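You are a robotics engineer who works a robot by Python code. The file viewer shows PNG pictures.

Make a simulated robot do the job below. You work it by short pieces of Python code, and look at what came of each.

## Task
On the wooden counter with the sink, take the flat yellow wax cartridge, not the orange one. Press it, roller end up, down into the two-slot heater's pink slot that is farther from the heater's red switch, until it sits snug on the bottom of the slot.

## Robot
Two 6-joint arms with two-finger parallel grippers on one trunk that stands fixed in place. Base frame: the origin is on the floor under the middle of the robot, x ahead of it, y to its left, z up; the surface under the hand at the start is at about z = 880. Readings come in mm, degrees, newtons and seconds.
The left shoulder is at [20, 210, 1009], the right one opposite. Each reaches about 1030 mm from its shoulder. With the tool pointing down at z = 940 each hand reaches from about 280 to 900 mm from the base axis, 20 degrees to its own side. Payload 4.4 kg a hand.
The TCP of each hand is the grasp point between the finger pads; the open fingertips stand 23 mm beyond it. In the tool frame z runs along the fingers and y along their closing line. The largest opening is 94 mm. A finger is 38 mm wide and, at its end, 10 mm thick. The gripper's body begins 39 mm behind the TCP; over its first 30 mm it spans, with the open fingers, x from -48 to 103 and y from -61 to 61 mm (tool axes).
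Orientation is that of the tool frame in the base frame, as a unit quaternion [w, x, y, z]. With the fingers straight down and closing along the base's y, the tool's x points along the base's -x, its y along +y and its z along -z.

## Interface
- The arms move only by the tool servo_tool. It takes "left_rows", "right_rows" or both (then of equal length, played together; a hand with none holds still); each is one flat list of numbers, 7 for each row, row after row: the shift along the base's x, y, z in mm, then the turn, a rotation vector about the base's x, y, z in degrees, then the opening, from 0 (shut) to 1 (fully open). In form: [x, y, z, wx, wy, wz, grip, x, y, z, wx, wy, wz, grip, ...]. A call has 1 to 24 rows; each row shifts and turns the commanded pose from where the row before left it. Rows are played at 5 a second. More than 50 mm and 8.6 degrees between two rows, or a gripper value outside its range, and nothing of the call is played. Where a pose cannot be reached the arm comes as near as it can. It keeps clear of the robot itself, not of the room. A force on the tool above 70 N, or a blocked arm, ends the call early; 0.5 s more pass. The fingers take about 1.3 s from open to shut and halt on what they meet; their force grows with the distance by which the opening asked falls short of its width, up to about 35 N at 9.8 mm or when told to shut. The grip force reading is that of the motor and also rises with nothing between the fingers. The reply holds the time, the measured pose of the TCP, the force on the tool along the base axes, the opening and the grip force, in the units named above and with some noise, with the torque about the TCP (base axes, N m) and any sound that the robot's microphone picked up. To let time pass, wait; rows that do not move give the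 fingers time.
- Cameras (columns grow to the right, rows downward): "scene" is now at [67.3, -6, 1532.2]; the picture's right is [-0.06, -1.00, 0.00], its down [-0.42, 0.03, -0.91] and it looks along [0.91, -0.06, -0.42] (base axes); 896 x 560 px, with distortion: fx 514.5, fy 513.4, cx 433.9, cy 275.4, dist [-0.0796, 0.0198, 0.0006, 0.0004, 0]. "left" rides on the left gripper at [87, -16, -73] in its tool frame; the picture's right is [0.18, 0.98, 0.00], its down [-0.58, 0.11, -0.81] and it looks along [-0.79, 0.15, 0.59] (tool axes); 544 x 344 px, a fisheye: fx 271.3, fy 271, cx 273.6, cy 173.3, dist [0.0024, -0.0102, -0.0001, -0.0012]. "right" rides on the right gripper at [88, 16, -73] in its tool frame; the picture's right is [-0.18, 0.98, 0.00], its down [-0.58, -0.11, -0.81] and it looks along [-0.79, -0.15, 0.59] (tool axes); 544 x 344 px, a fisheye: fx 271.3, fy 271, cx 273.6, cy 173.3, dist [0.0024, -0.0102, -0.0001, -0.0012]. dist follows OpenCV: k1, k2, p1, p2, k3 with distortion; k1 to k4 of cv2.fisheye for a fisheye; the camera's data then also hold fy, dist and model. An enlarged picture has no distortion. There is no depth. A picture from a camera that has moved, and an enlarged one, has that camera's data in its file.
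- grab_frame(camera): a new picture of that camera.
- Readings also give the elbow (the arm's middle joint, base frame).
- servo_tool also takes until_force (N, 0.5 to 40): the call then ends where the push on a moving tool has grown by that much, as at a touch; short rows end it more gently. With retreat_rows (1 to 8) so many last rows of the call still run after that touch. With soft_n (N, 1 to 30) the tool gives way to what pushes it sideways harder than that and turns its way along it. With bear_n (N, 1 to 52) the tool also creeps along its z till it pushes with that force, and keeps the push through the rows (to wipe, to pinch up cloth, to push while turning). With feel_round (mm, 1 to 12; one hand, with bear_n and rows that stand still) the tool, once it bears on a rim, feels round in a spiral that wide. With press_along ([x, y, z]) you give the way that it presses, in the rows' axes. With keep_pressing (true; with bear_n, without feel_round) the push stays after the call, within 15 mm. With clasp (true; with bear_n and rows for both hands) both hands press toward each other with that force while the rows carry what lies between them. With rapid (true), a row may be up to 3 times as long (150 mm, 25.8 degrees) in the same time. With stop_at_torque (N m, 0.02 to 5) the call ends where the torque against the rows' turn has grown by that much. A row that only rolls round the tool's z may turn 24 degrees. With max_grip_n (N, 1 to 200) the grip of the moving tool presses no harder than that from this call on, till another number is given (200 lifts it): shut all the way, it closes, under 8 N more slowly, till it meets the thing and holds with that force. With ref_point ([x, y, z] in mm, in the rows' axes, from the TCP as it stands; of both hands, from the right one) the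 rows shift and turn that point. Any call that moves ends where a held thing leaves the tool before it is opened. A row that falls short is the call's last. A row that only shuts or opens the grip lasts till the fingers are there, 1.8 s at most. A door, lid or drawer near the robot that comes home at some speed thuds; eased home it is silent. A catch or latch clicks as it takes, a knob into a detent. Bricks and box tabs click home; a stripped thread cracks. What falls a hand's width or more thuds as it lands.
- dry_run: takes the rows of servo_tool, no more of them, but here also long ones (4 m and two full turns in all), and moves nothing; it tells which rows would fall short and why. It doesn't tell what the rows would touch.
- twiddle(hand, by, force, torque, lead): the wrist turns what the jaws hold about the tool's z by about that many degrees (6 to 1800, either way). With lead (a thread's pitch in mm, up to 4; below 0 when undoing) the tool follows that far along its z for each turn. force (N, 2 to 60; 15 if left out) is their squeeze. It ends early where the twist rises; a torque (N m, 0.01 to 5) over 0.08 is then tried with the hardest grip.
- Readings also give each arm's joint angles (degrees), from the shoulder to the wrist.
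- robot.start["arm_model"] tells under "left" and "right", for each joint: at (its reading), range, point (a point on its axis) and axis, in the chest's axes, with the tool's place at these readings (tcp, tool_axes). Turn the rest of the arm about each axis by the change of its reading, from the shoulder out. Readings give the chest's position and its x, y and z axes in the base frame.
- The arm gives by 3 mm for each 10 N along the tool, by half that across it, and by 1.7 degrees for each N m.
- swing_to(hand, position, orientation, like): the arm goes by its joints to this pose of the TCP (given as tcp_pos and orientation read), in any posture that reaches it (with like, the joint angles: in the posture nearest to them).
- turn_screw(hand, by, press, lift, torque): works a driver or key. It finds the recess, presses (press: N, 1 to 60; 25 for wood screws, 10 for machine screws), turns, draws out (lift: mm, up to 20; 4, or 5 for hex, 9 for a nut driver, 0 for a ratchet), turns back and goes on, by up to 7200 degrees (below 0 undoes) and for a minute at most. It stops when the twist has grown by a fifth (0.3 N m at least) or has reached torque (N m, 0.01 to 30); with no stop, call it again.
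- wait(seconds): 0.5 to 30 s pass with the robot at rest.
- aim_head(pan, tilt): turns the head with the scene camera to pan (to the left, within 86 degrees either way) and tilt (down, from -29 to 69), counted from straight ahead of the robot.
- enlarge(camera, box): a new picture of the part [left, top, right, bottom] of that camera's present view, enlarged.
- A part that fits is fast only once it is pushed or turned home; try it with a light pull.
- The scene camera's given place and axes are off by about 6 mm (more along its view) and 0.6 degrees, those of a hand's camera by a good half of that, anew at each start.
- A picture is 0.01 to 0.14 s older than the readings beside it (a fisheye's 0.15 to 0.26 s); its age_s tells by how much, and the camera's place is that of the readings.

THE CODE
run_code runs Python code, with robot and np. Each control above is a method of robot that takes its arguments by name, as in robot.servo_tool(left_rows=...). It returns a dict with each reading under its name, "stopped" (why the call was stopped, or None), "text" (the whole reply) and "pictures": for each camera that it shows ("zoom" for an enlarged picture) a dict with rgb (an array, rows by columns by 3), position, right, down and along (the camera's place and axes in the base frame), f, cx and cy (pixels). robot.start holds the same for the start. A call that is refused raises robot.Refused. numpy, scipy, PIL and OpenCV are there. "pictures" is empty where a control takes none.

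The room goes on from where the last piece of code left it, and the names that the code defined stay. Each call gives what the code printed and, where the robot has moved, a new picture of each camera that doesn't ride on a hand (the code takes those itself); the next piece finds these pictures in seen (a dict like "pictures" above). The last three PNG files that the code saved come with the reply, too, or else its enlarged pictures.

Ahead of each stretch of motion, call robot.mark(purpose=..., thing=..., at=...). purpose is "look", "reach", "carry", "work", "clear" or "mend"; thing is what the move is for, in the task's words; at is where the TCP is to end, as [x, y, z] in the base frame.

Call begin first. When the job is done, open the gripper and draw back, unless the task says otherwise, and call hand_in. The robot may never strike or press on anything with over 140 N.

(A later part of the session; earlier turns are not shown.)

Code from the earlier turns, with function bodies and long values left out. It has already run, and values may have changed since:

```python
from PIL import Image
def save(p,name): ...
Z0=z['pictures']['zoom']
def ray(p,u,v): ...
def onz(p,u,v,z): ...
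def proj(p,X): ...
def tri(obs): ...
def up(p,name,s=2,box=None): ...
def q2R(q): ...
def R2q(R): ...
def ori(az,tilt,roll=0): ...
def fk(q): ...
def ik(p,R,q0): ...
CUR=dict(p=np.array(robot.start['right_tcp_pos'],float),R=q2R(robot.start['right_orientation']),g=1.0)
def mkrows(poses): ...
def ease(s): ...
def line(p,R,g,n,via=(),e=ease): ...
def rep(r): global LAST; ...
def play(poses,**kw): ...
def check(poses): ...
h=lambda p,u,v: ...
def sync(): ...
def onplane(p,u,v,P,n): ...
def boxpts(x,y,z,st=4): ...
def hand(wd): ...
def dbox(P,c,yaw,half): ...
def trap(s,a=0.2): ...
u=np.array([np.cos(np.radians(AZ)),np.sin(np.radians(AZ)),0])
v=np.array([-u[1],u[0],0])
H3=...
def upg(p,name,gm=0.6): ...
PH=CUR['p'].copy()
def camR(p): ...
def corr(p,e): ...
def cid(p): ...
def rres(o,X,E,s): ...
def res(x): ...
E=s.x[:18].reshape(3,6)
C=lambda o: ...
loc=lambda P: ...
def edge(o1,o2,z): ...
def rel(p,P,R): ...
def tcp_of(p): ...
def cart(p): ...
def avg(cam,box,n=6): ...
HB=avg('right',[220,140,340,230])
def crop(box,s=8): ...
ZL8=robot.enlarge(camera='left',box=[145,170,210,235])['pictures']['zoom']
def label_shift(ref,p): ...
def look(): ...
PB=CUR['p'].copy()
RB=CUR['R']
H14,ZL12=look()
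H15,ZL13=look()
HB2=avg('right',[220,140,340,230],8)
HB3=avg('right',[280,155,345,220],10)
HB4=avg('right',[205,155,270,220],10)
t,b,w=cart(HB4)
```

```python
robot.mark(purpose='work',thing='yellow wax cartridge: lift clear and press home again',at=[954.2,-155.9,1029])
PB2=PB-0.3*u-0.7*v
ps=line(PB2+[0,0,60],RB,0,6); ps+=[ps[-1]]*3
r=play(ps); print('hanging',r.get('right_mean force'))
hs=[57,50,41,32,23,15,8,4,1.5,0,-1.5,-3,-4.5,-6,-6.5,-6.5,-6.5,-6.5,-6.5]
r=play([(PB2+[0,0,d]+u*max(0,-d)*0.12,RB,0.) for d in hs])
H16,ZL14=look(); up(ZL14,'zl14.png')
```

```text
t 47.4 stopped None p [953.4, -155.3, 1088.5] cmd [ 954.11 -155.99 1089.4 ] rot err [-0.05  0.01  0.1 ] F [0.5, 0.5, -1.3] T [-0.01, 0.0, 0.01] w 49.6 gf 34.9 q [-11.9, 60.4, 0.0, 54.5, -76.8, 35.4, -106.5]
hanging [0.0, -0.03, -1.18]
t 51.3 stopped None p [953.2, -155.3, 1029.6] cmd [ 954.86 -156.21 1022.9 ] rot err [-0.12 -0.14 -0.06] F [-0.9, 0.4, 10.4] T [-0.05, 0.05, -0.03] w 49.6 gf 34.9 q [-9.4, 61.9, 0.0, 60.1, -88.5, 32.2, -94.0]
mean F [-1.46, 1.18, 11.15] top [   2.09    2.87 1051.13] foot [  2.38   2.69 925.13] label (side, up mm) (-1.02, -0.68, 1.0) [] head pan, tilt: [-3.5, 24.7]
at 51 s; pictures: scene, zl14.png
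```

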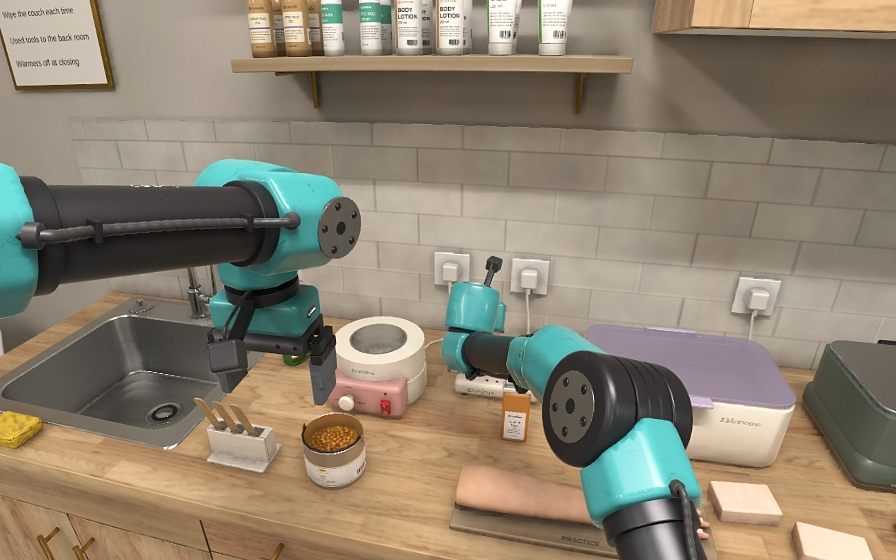

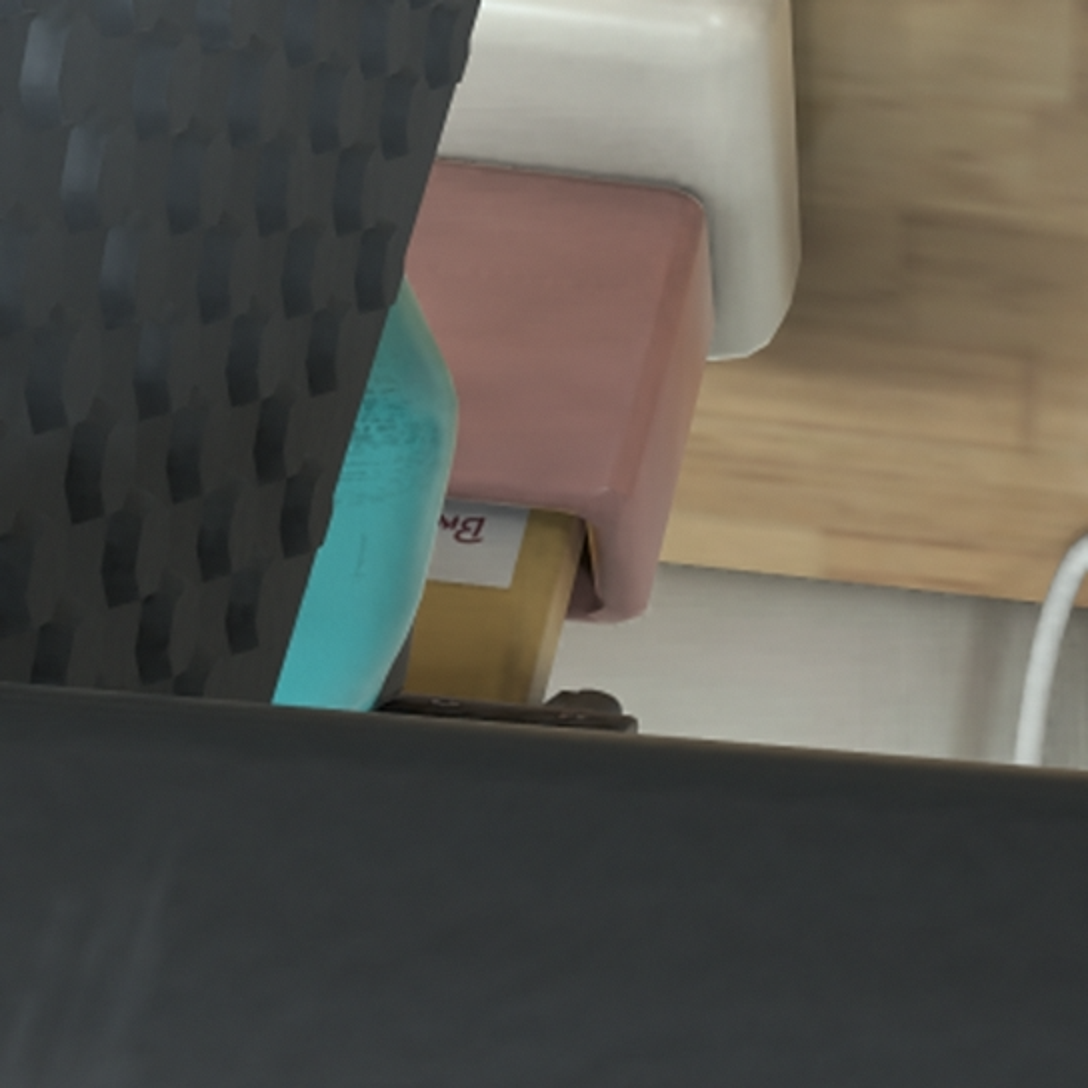

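```python
robot.mark(purpose='work',thing='yellow wax cartridge: light pull to check the fit',at=[954.1,-156,1029.5])
r=play([(PB2+[0,0,d]+u*max(0,-d)*0.12,RB,0.) for d in (-4.5,-2,-0.6,-0.3)+(-0.3,)*5])
Hh,Zu=look(); z0=label_shift(ZL8,Zu)[1]
for d in (0.1,0.45,0.8,1.1,1.4):
    r=play([(PB2+[0,0,d],RB,0.)]*6)
    Hh,Zp=look()
    if r['right_mean force'][2]<-1.7 or label_shift(ZL8,Zp)[1]-z0>0.55: break
Image.fromarray(np.hstack([Zu['rgb'],Zp['rgb']])).save('cmp.png')
```

```text
t 53.2 stopped None p [953.4, -155.3, 1029.7] cmd [ 954.15 -156.   1029.1 ] rot err [-0.05  0.01  0.1 ] F [0.5, -0.5, -0.5] T [-0.05, 0.02, 0.02] w 49.6 gf 35.6 q [-9.5, 62.0, 0.0, 60.0, -88.1, 32.4, -94.5]
mean F [0.08, -0.28, 0.09] top [   2.58    1.12 1051.81] foot [  2.57   0.94 925.81] label (side, up mm) (-1.1, -0.39, 1.0) [] head pan, tilt: [-3.5, 24.7]
t 54.5 stopped None p [953.4, -155.3, 1029.7] cmd [ 954.11 -155.99 1029.5 ] rot err [-0.05  0.01  0.1 ] F [0.6, -0.2, 0.3] T [-0.08, -0.01, -0.02] w 49.6 gf 35.1 q [-9.5, 62.0, 0.0, 60.0, -88.1, 32.4, -94.5]
mean F [0.11, -0.03, -0.2] top [   2.57    1.12 1051.81] foot [  2.54   0.95 925.81] label (side, up mm) (-1.1, -0.39, 1.0) [] head pan, tilt: [-3.5, 24.7]
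t 55.8 stopped None p [953.6, -155.2, 1030.4] cmd [ 954.11 -155.99 1029.85] rot err [-0.03  0.16  0.11] F [0.7, -0.4, -1.9] T [0.03, 0.0, -0.03] w 49.6 gf 34.5 q [-9.5, 62.0, 0.0, 59.8, -87.8, 32.4, -94.7]
mean F [0.04, 0.15, -1.27] top [   3.52    1.91 1052.45] foot [  3.45   2.01 926.45] label (side, up mm) (-1.19, 0.58, 1.0) [] head pan, tilt: [-3.5, 24.7]
at 56 s; pictures: scene, cmp.png
```

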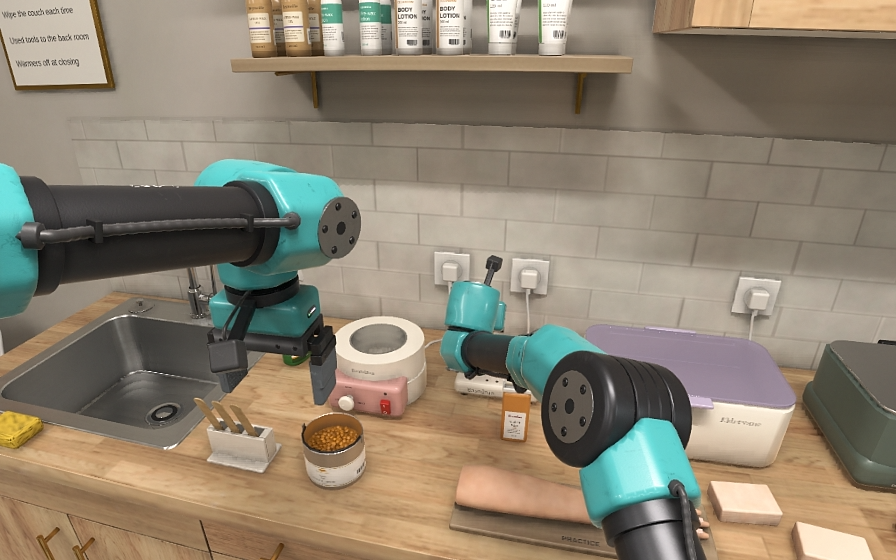

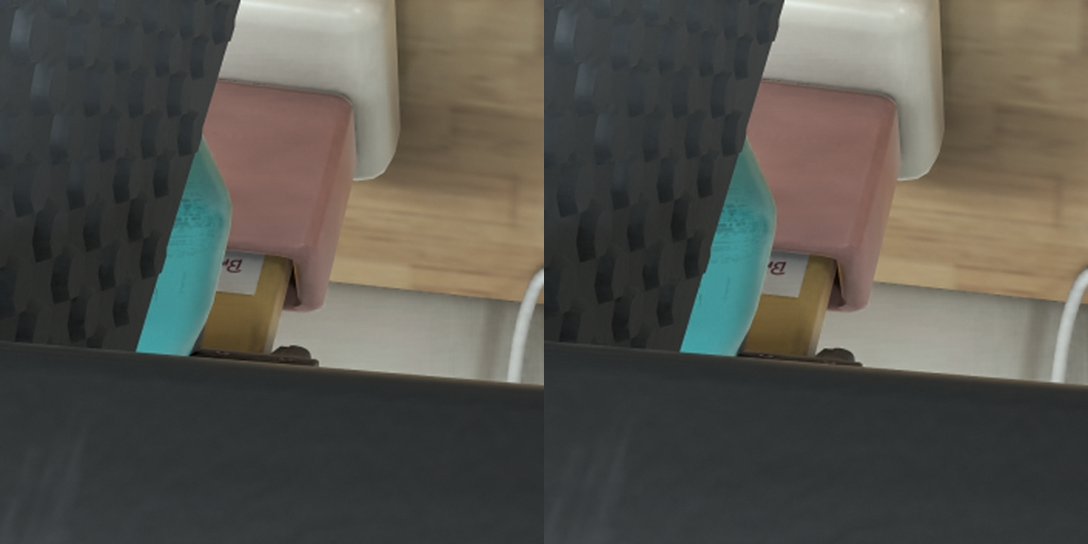

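```python
robot.mark(purpose='work',thing='yellow wax cartridge: lift clear and press home in the slot',at=[954.3,-155.7,1029])
PB3=(PB+PB2)/2
ps=line(PB3+[0,0,60],RB,0,6)
hs=[59,53,43,32,22,13,7,3,0,-2.5,-5,-7.5,-10,-11.5]+[-11.5]*4
ps+=[(PB3+[0,0,d]+u*max(0,-d)*0.11,RB,0.) for d in hs]
r=play(ps)
H17,ZL15=look(); up(ZL15,'zl15.png')
```

```text
t 60.7 stopped None p [954.1, -154.8, 1028.0] cmd [ 955.57 -156.05 1017.9 ] rot err [-0.09 -0.25  0.1 ] F [-3.2, 0.4, 19.0] T [-0.12, 0.12, -0.02] w 49.6 gf 35.2 q [-9.4, 62.1, 0.0, 60.0, -88.9, 32.3, -93.8]
mean F [-3.21, -0.08, 19.37] top [   2.02    1.99 1050.53] foot [  2.63   1.59 924.53] label (side, up mm) (0.0, -0.68, 1.0) [] head pan, tilt: [-3.5, 24.7]
at 61 s; pictures: scene, zl15.png
```

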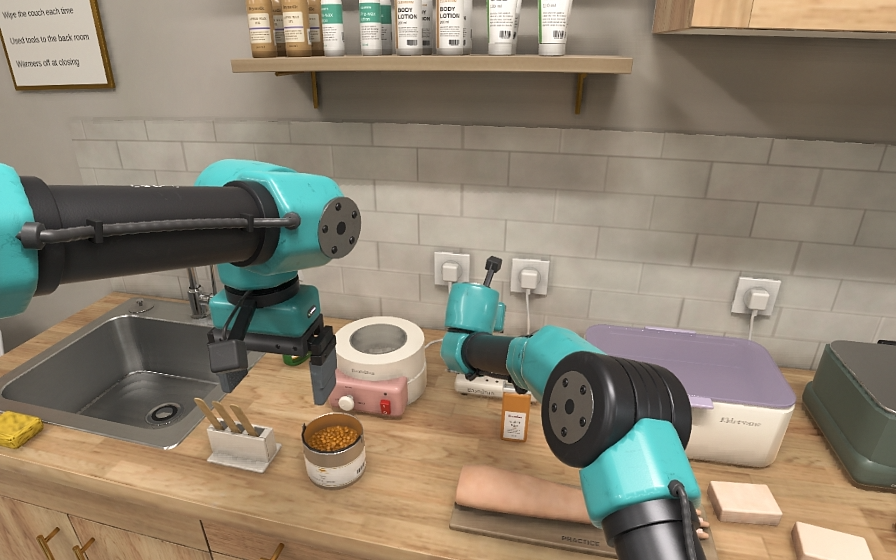

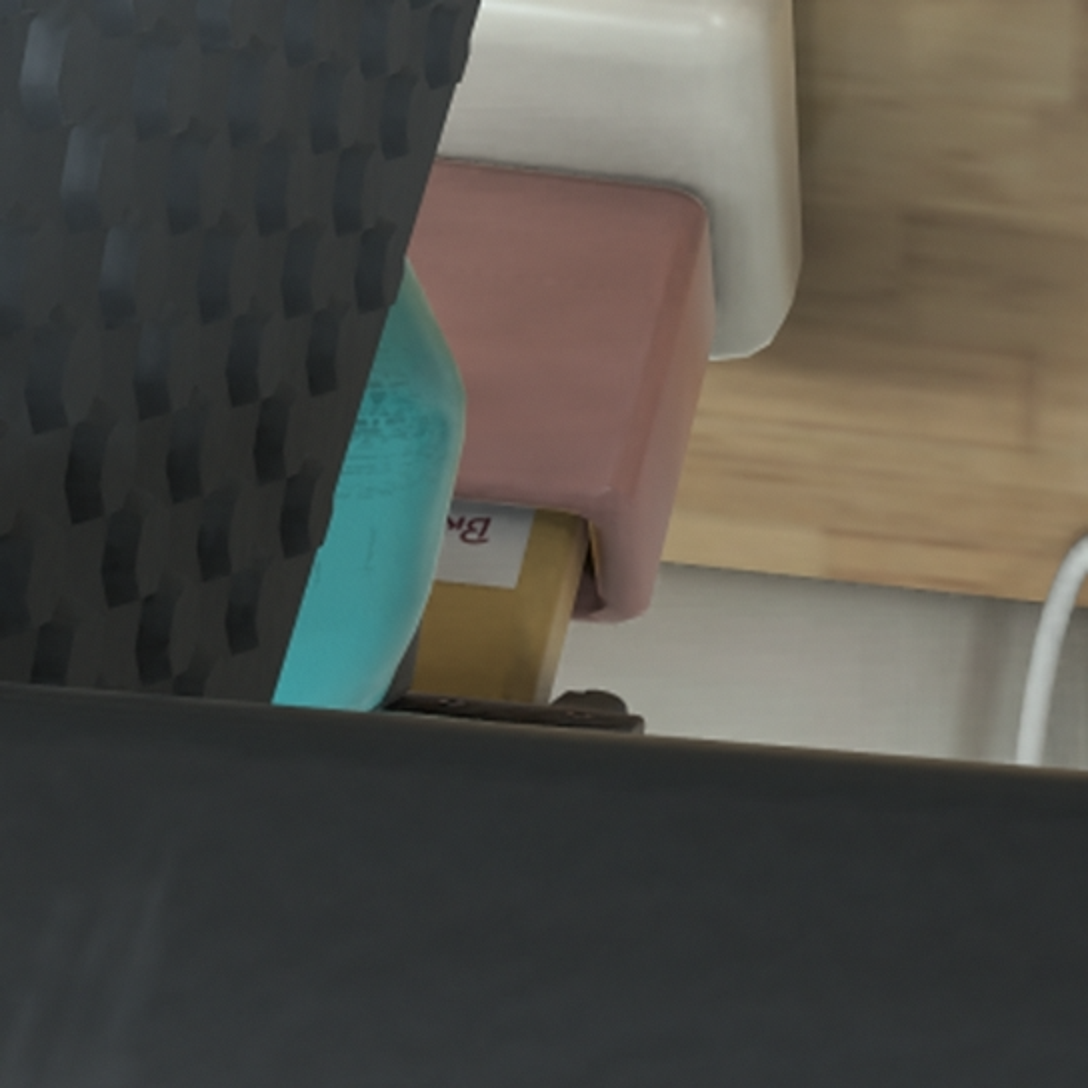

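```python
END=np.array([820,-170,1180.])
robot.mark(purpose='clear',thing='yellow wax cartridge',at=list(END))
ps=[(PB3+[0,0,d]+u*max(0,-d-1.5)*0.1,RB,0.) for d in (-8,-4.5,-2,-1.5,-1.5)]
ps+=[(ps[-1][0],RB,0.9)]
r=play(ps)
zt=RB.apply([0,0,1])
ps=line(END,RB,1.0,9,via=[CUR['p']-130*zt])
check(ps)
if r['right_grip_width']>75:
    r=play(ps)
SF=robot.enlarge(camera='scene',box=[440,300,600,450])['pictures']['zoom']; save(SF,'sf.png')
SG=robot.enlarge(camera='scene',box=[440,320,600,450])['pictures']['zoom']
Image.fromarray(((SG['rgb'].astype(int)+Z0['rgb'])//2).astype(np.uint8)).save('blend.png')
ZLF=robot.enlarge(camera='left',box=[145,170,210,235])['pictures']['zoom']; print(label_shift(ZL8,ZLF))
```

```text
t 62.4 stopped None p [954.2, -155.7, 1026.7] cmd [ 954.36 -155.69 1027.9 ] rot err [-0.07 -0.09  0.11] F [-0.1, -0.2, 0.1] T [0.01, 0.02, 0.0] w 84.7 gf 0.1 q [-9.4, 62.1, 0.0, 60.1, -88.8, 32.2, -93.8]
max step 34.423032275634036 0.0
every row is in reach
t 64.7 stopped None p [819.8, -169.3, 1180.2] cmd [ 820. -170. 1180.] rot err [ 0.2  -0.03  0.1 ] F [0.1, 0.6, -0.6] T [-0.04, 0.02, -0.03] w 91.6 gf 0.0 q [-14.3, 37.0, 0.0, 87.8, -89.7, 36.1, -89.1]
(-0.26, -1.07, 1.0)
at 65 s; pictures: scene, sf.png, blend.png
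```

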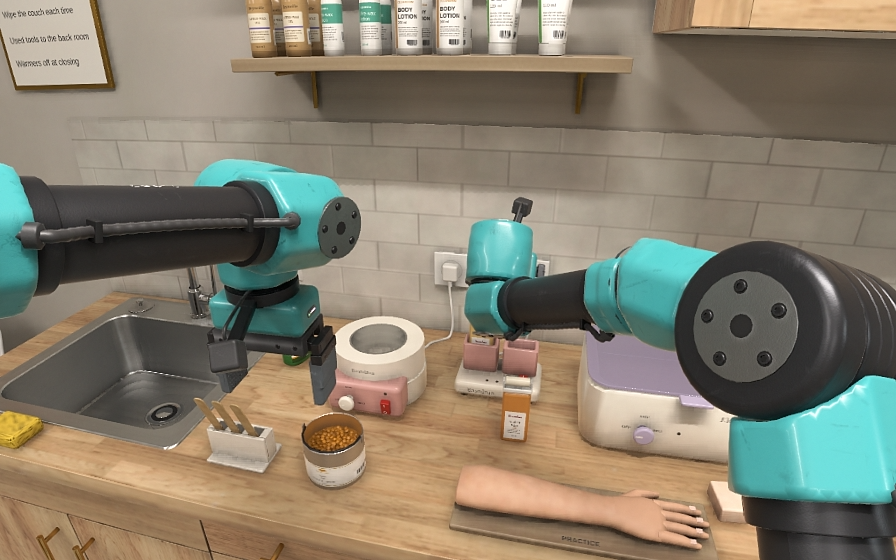

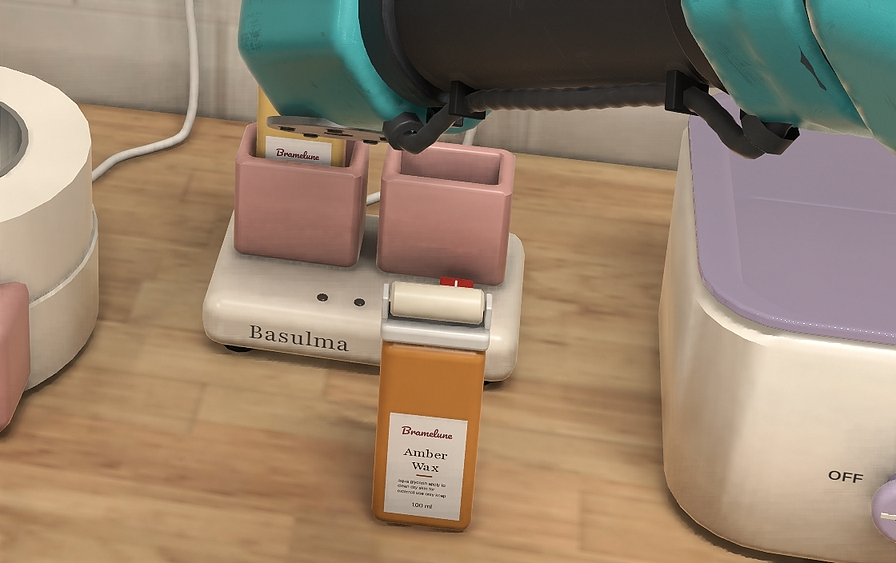

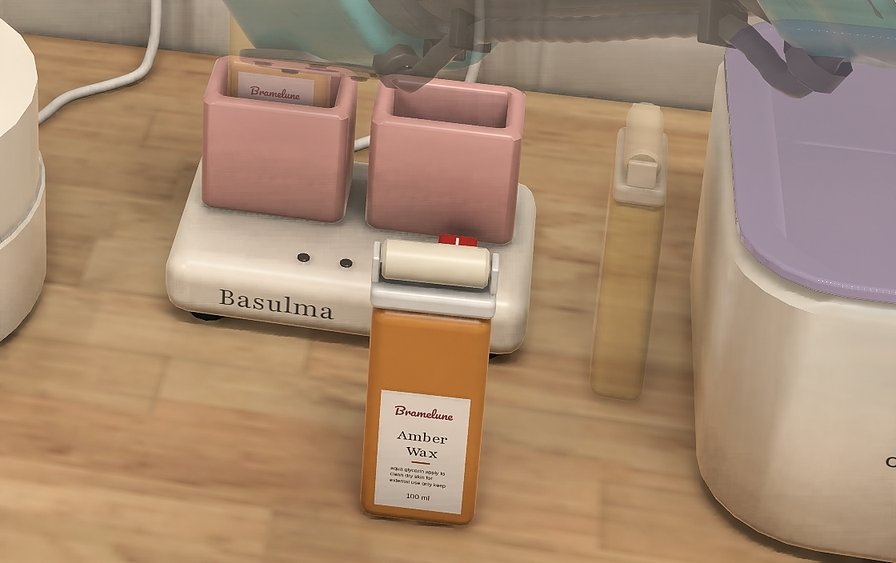

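```python
RF=robot.grab_frame(camera='right')['pictures']['right']; up(RF,'rf.png')
HF=robot.enlarge(camera='right',box=[180,0,380,120])['pictures']['zoom']; up(HF,'hf.png')
up(ZLF,'zlf.png')
```

```text
at 65 s; pictures: rf.png, hf.png, zlf.png
```

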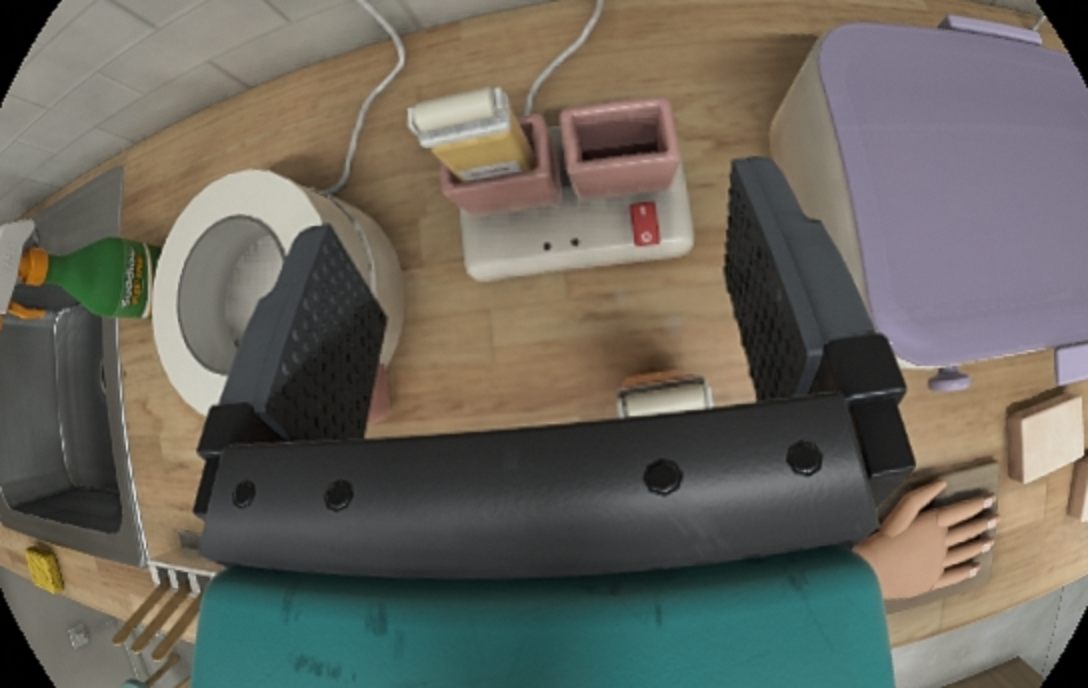

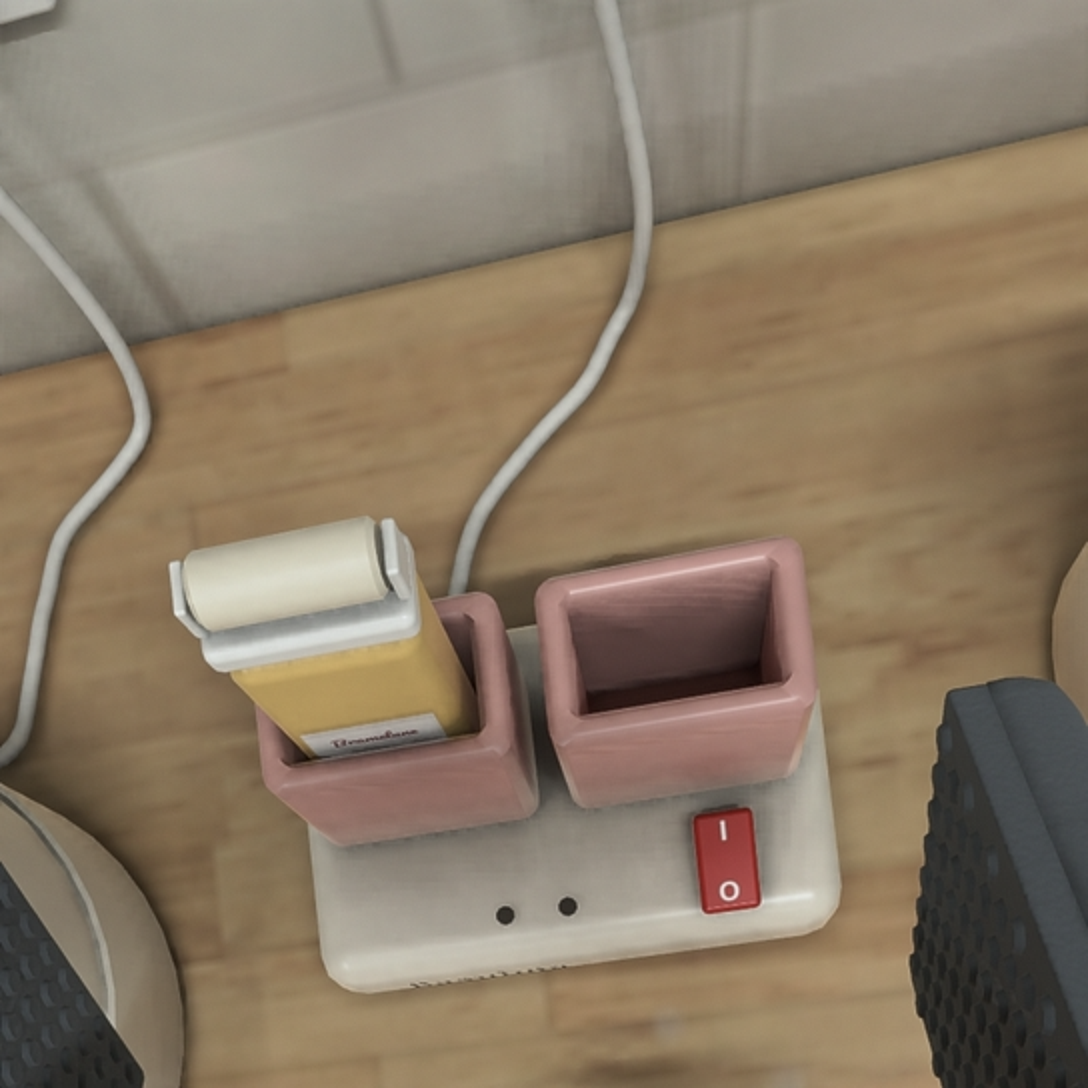

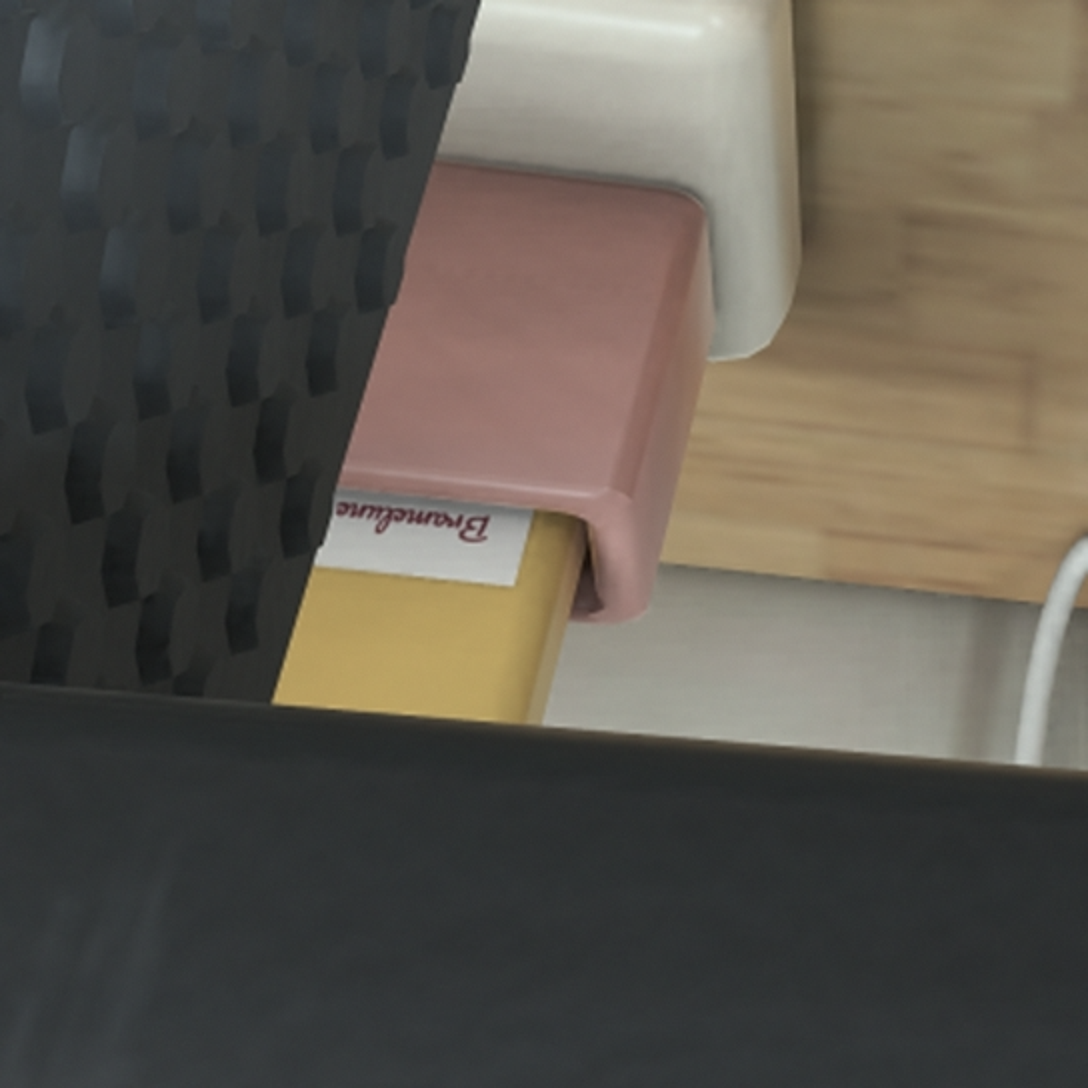

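Request:
hand_in()

```text
Handed in.
```

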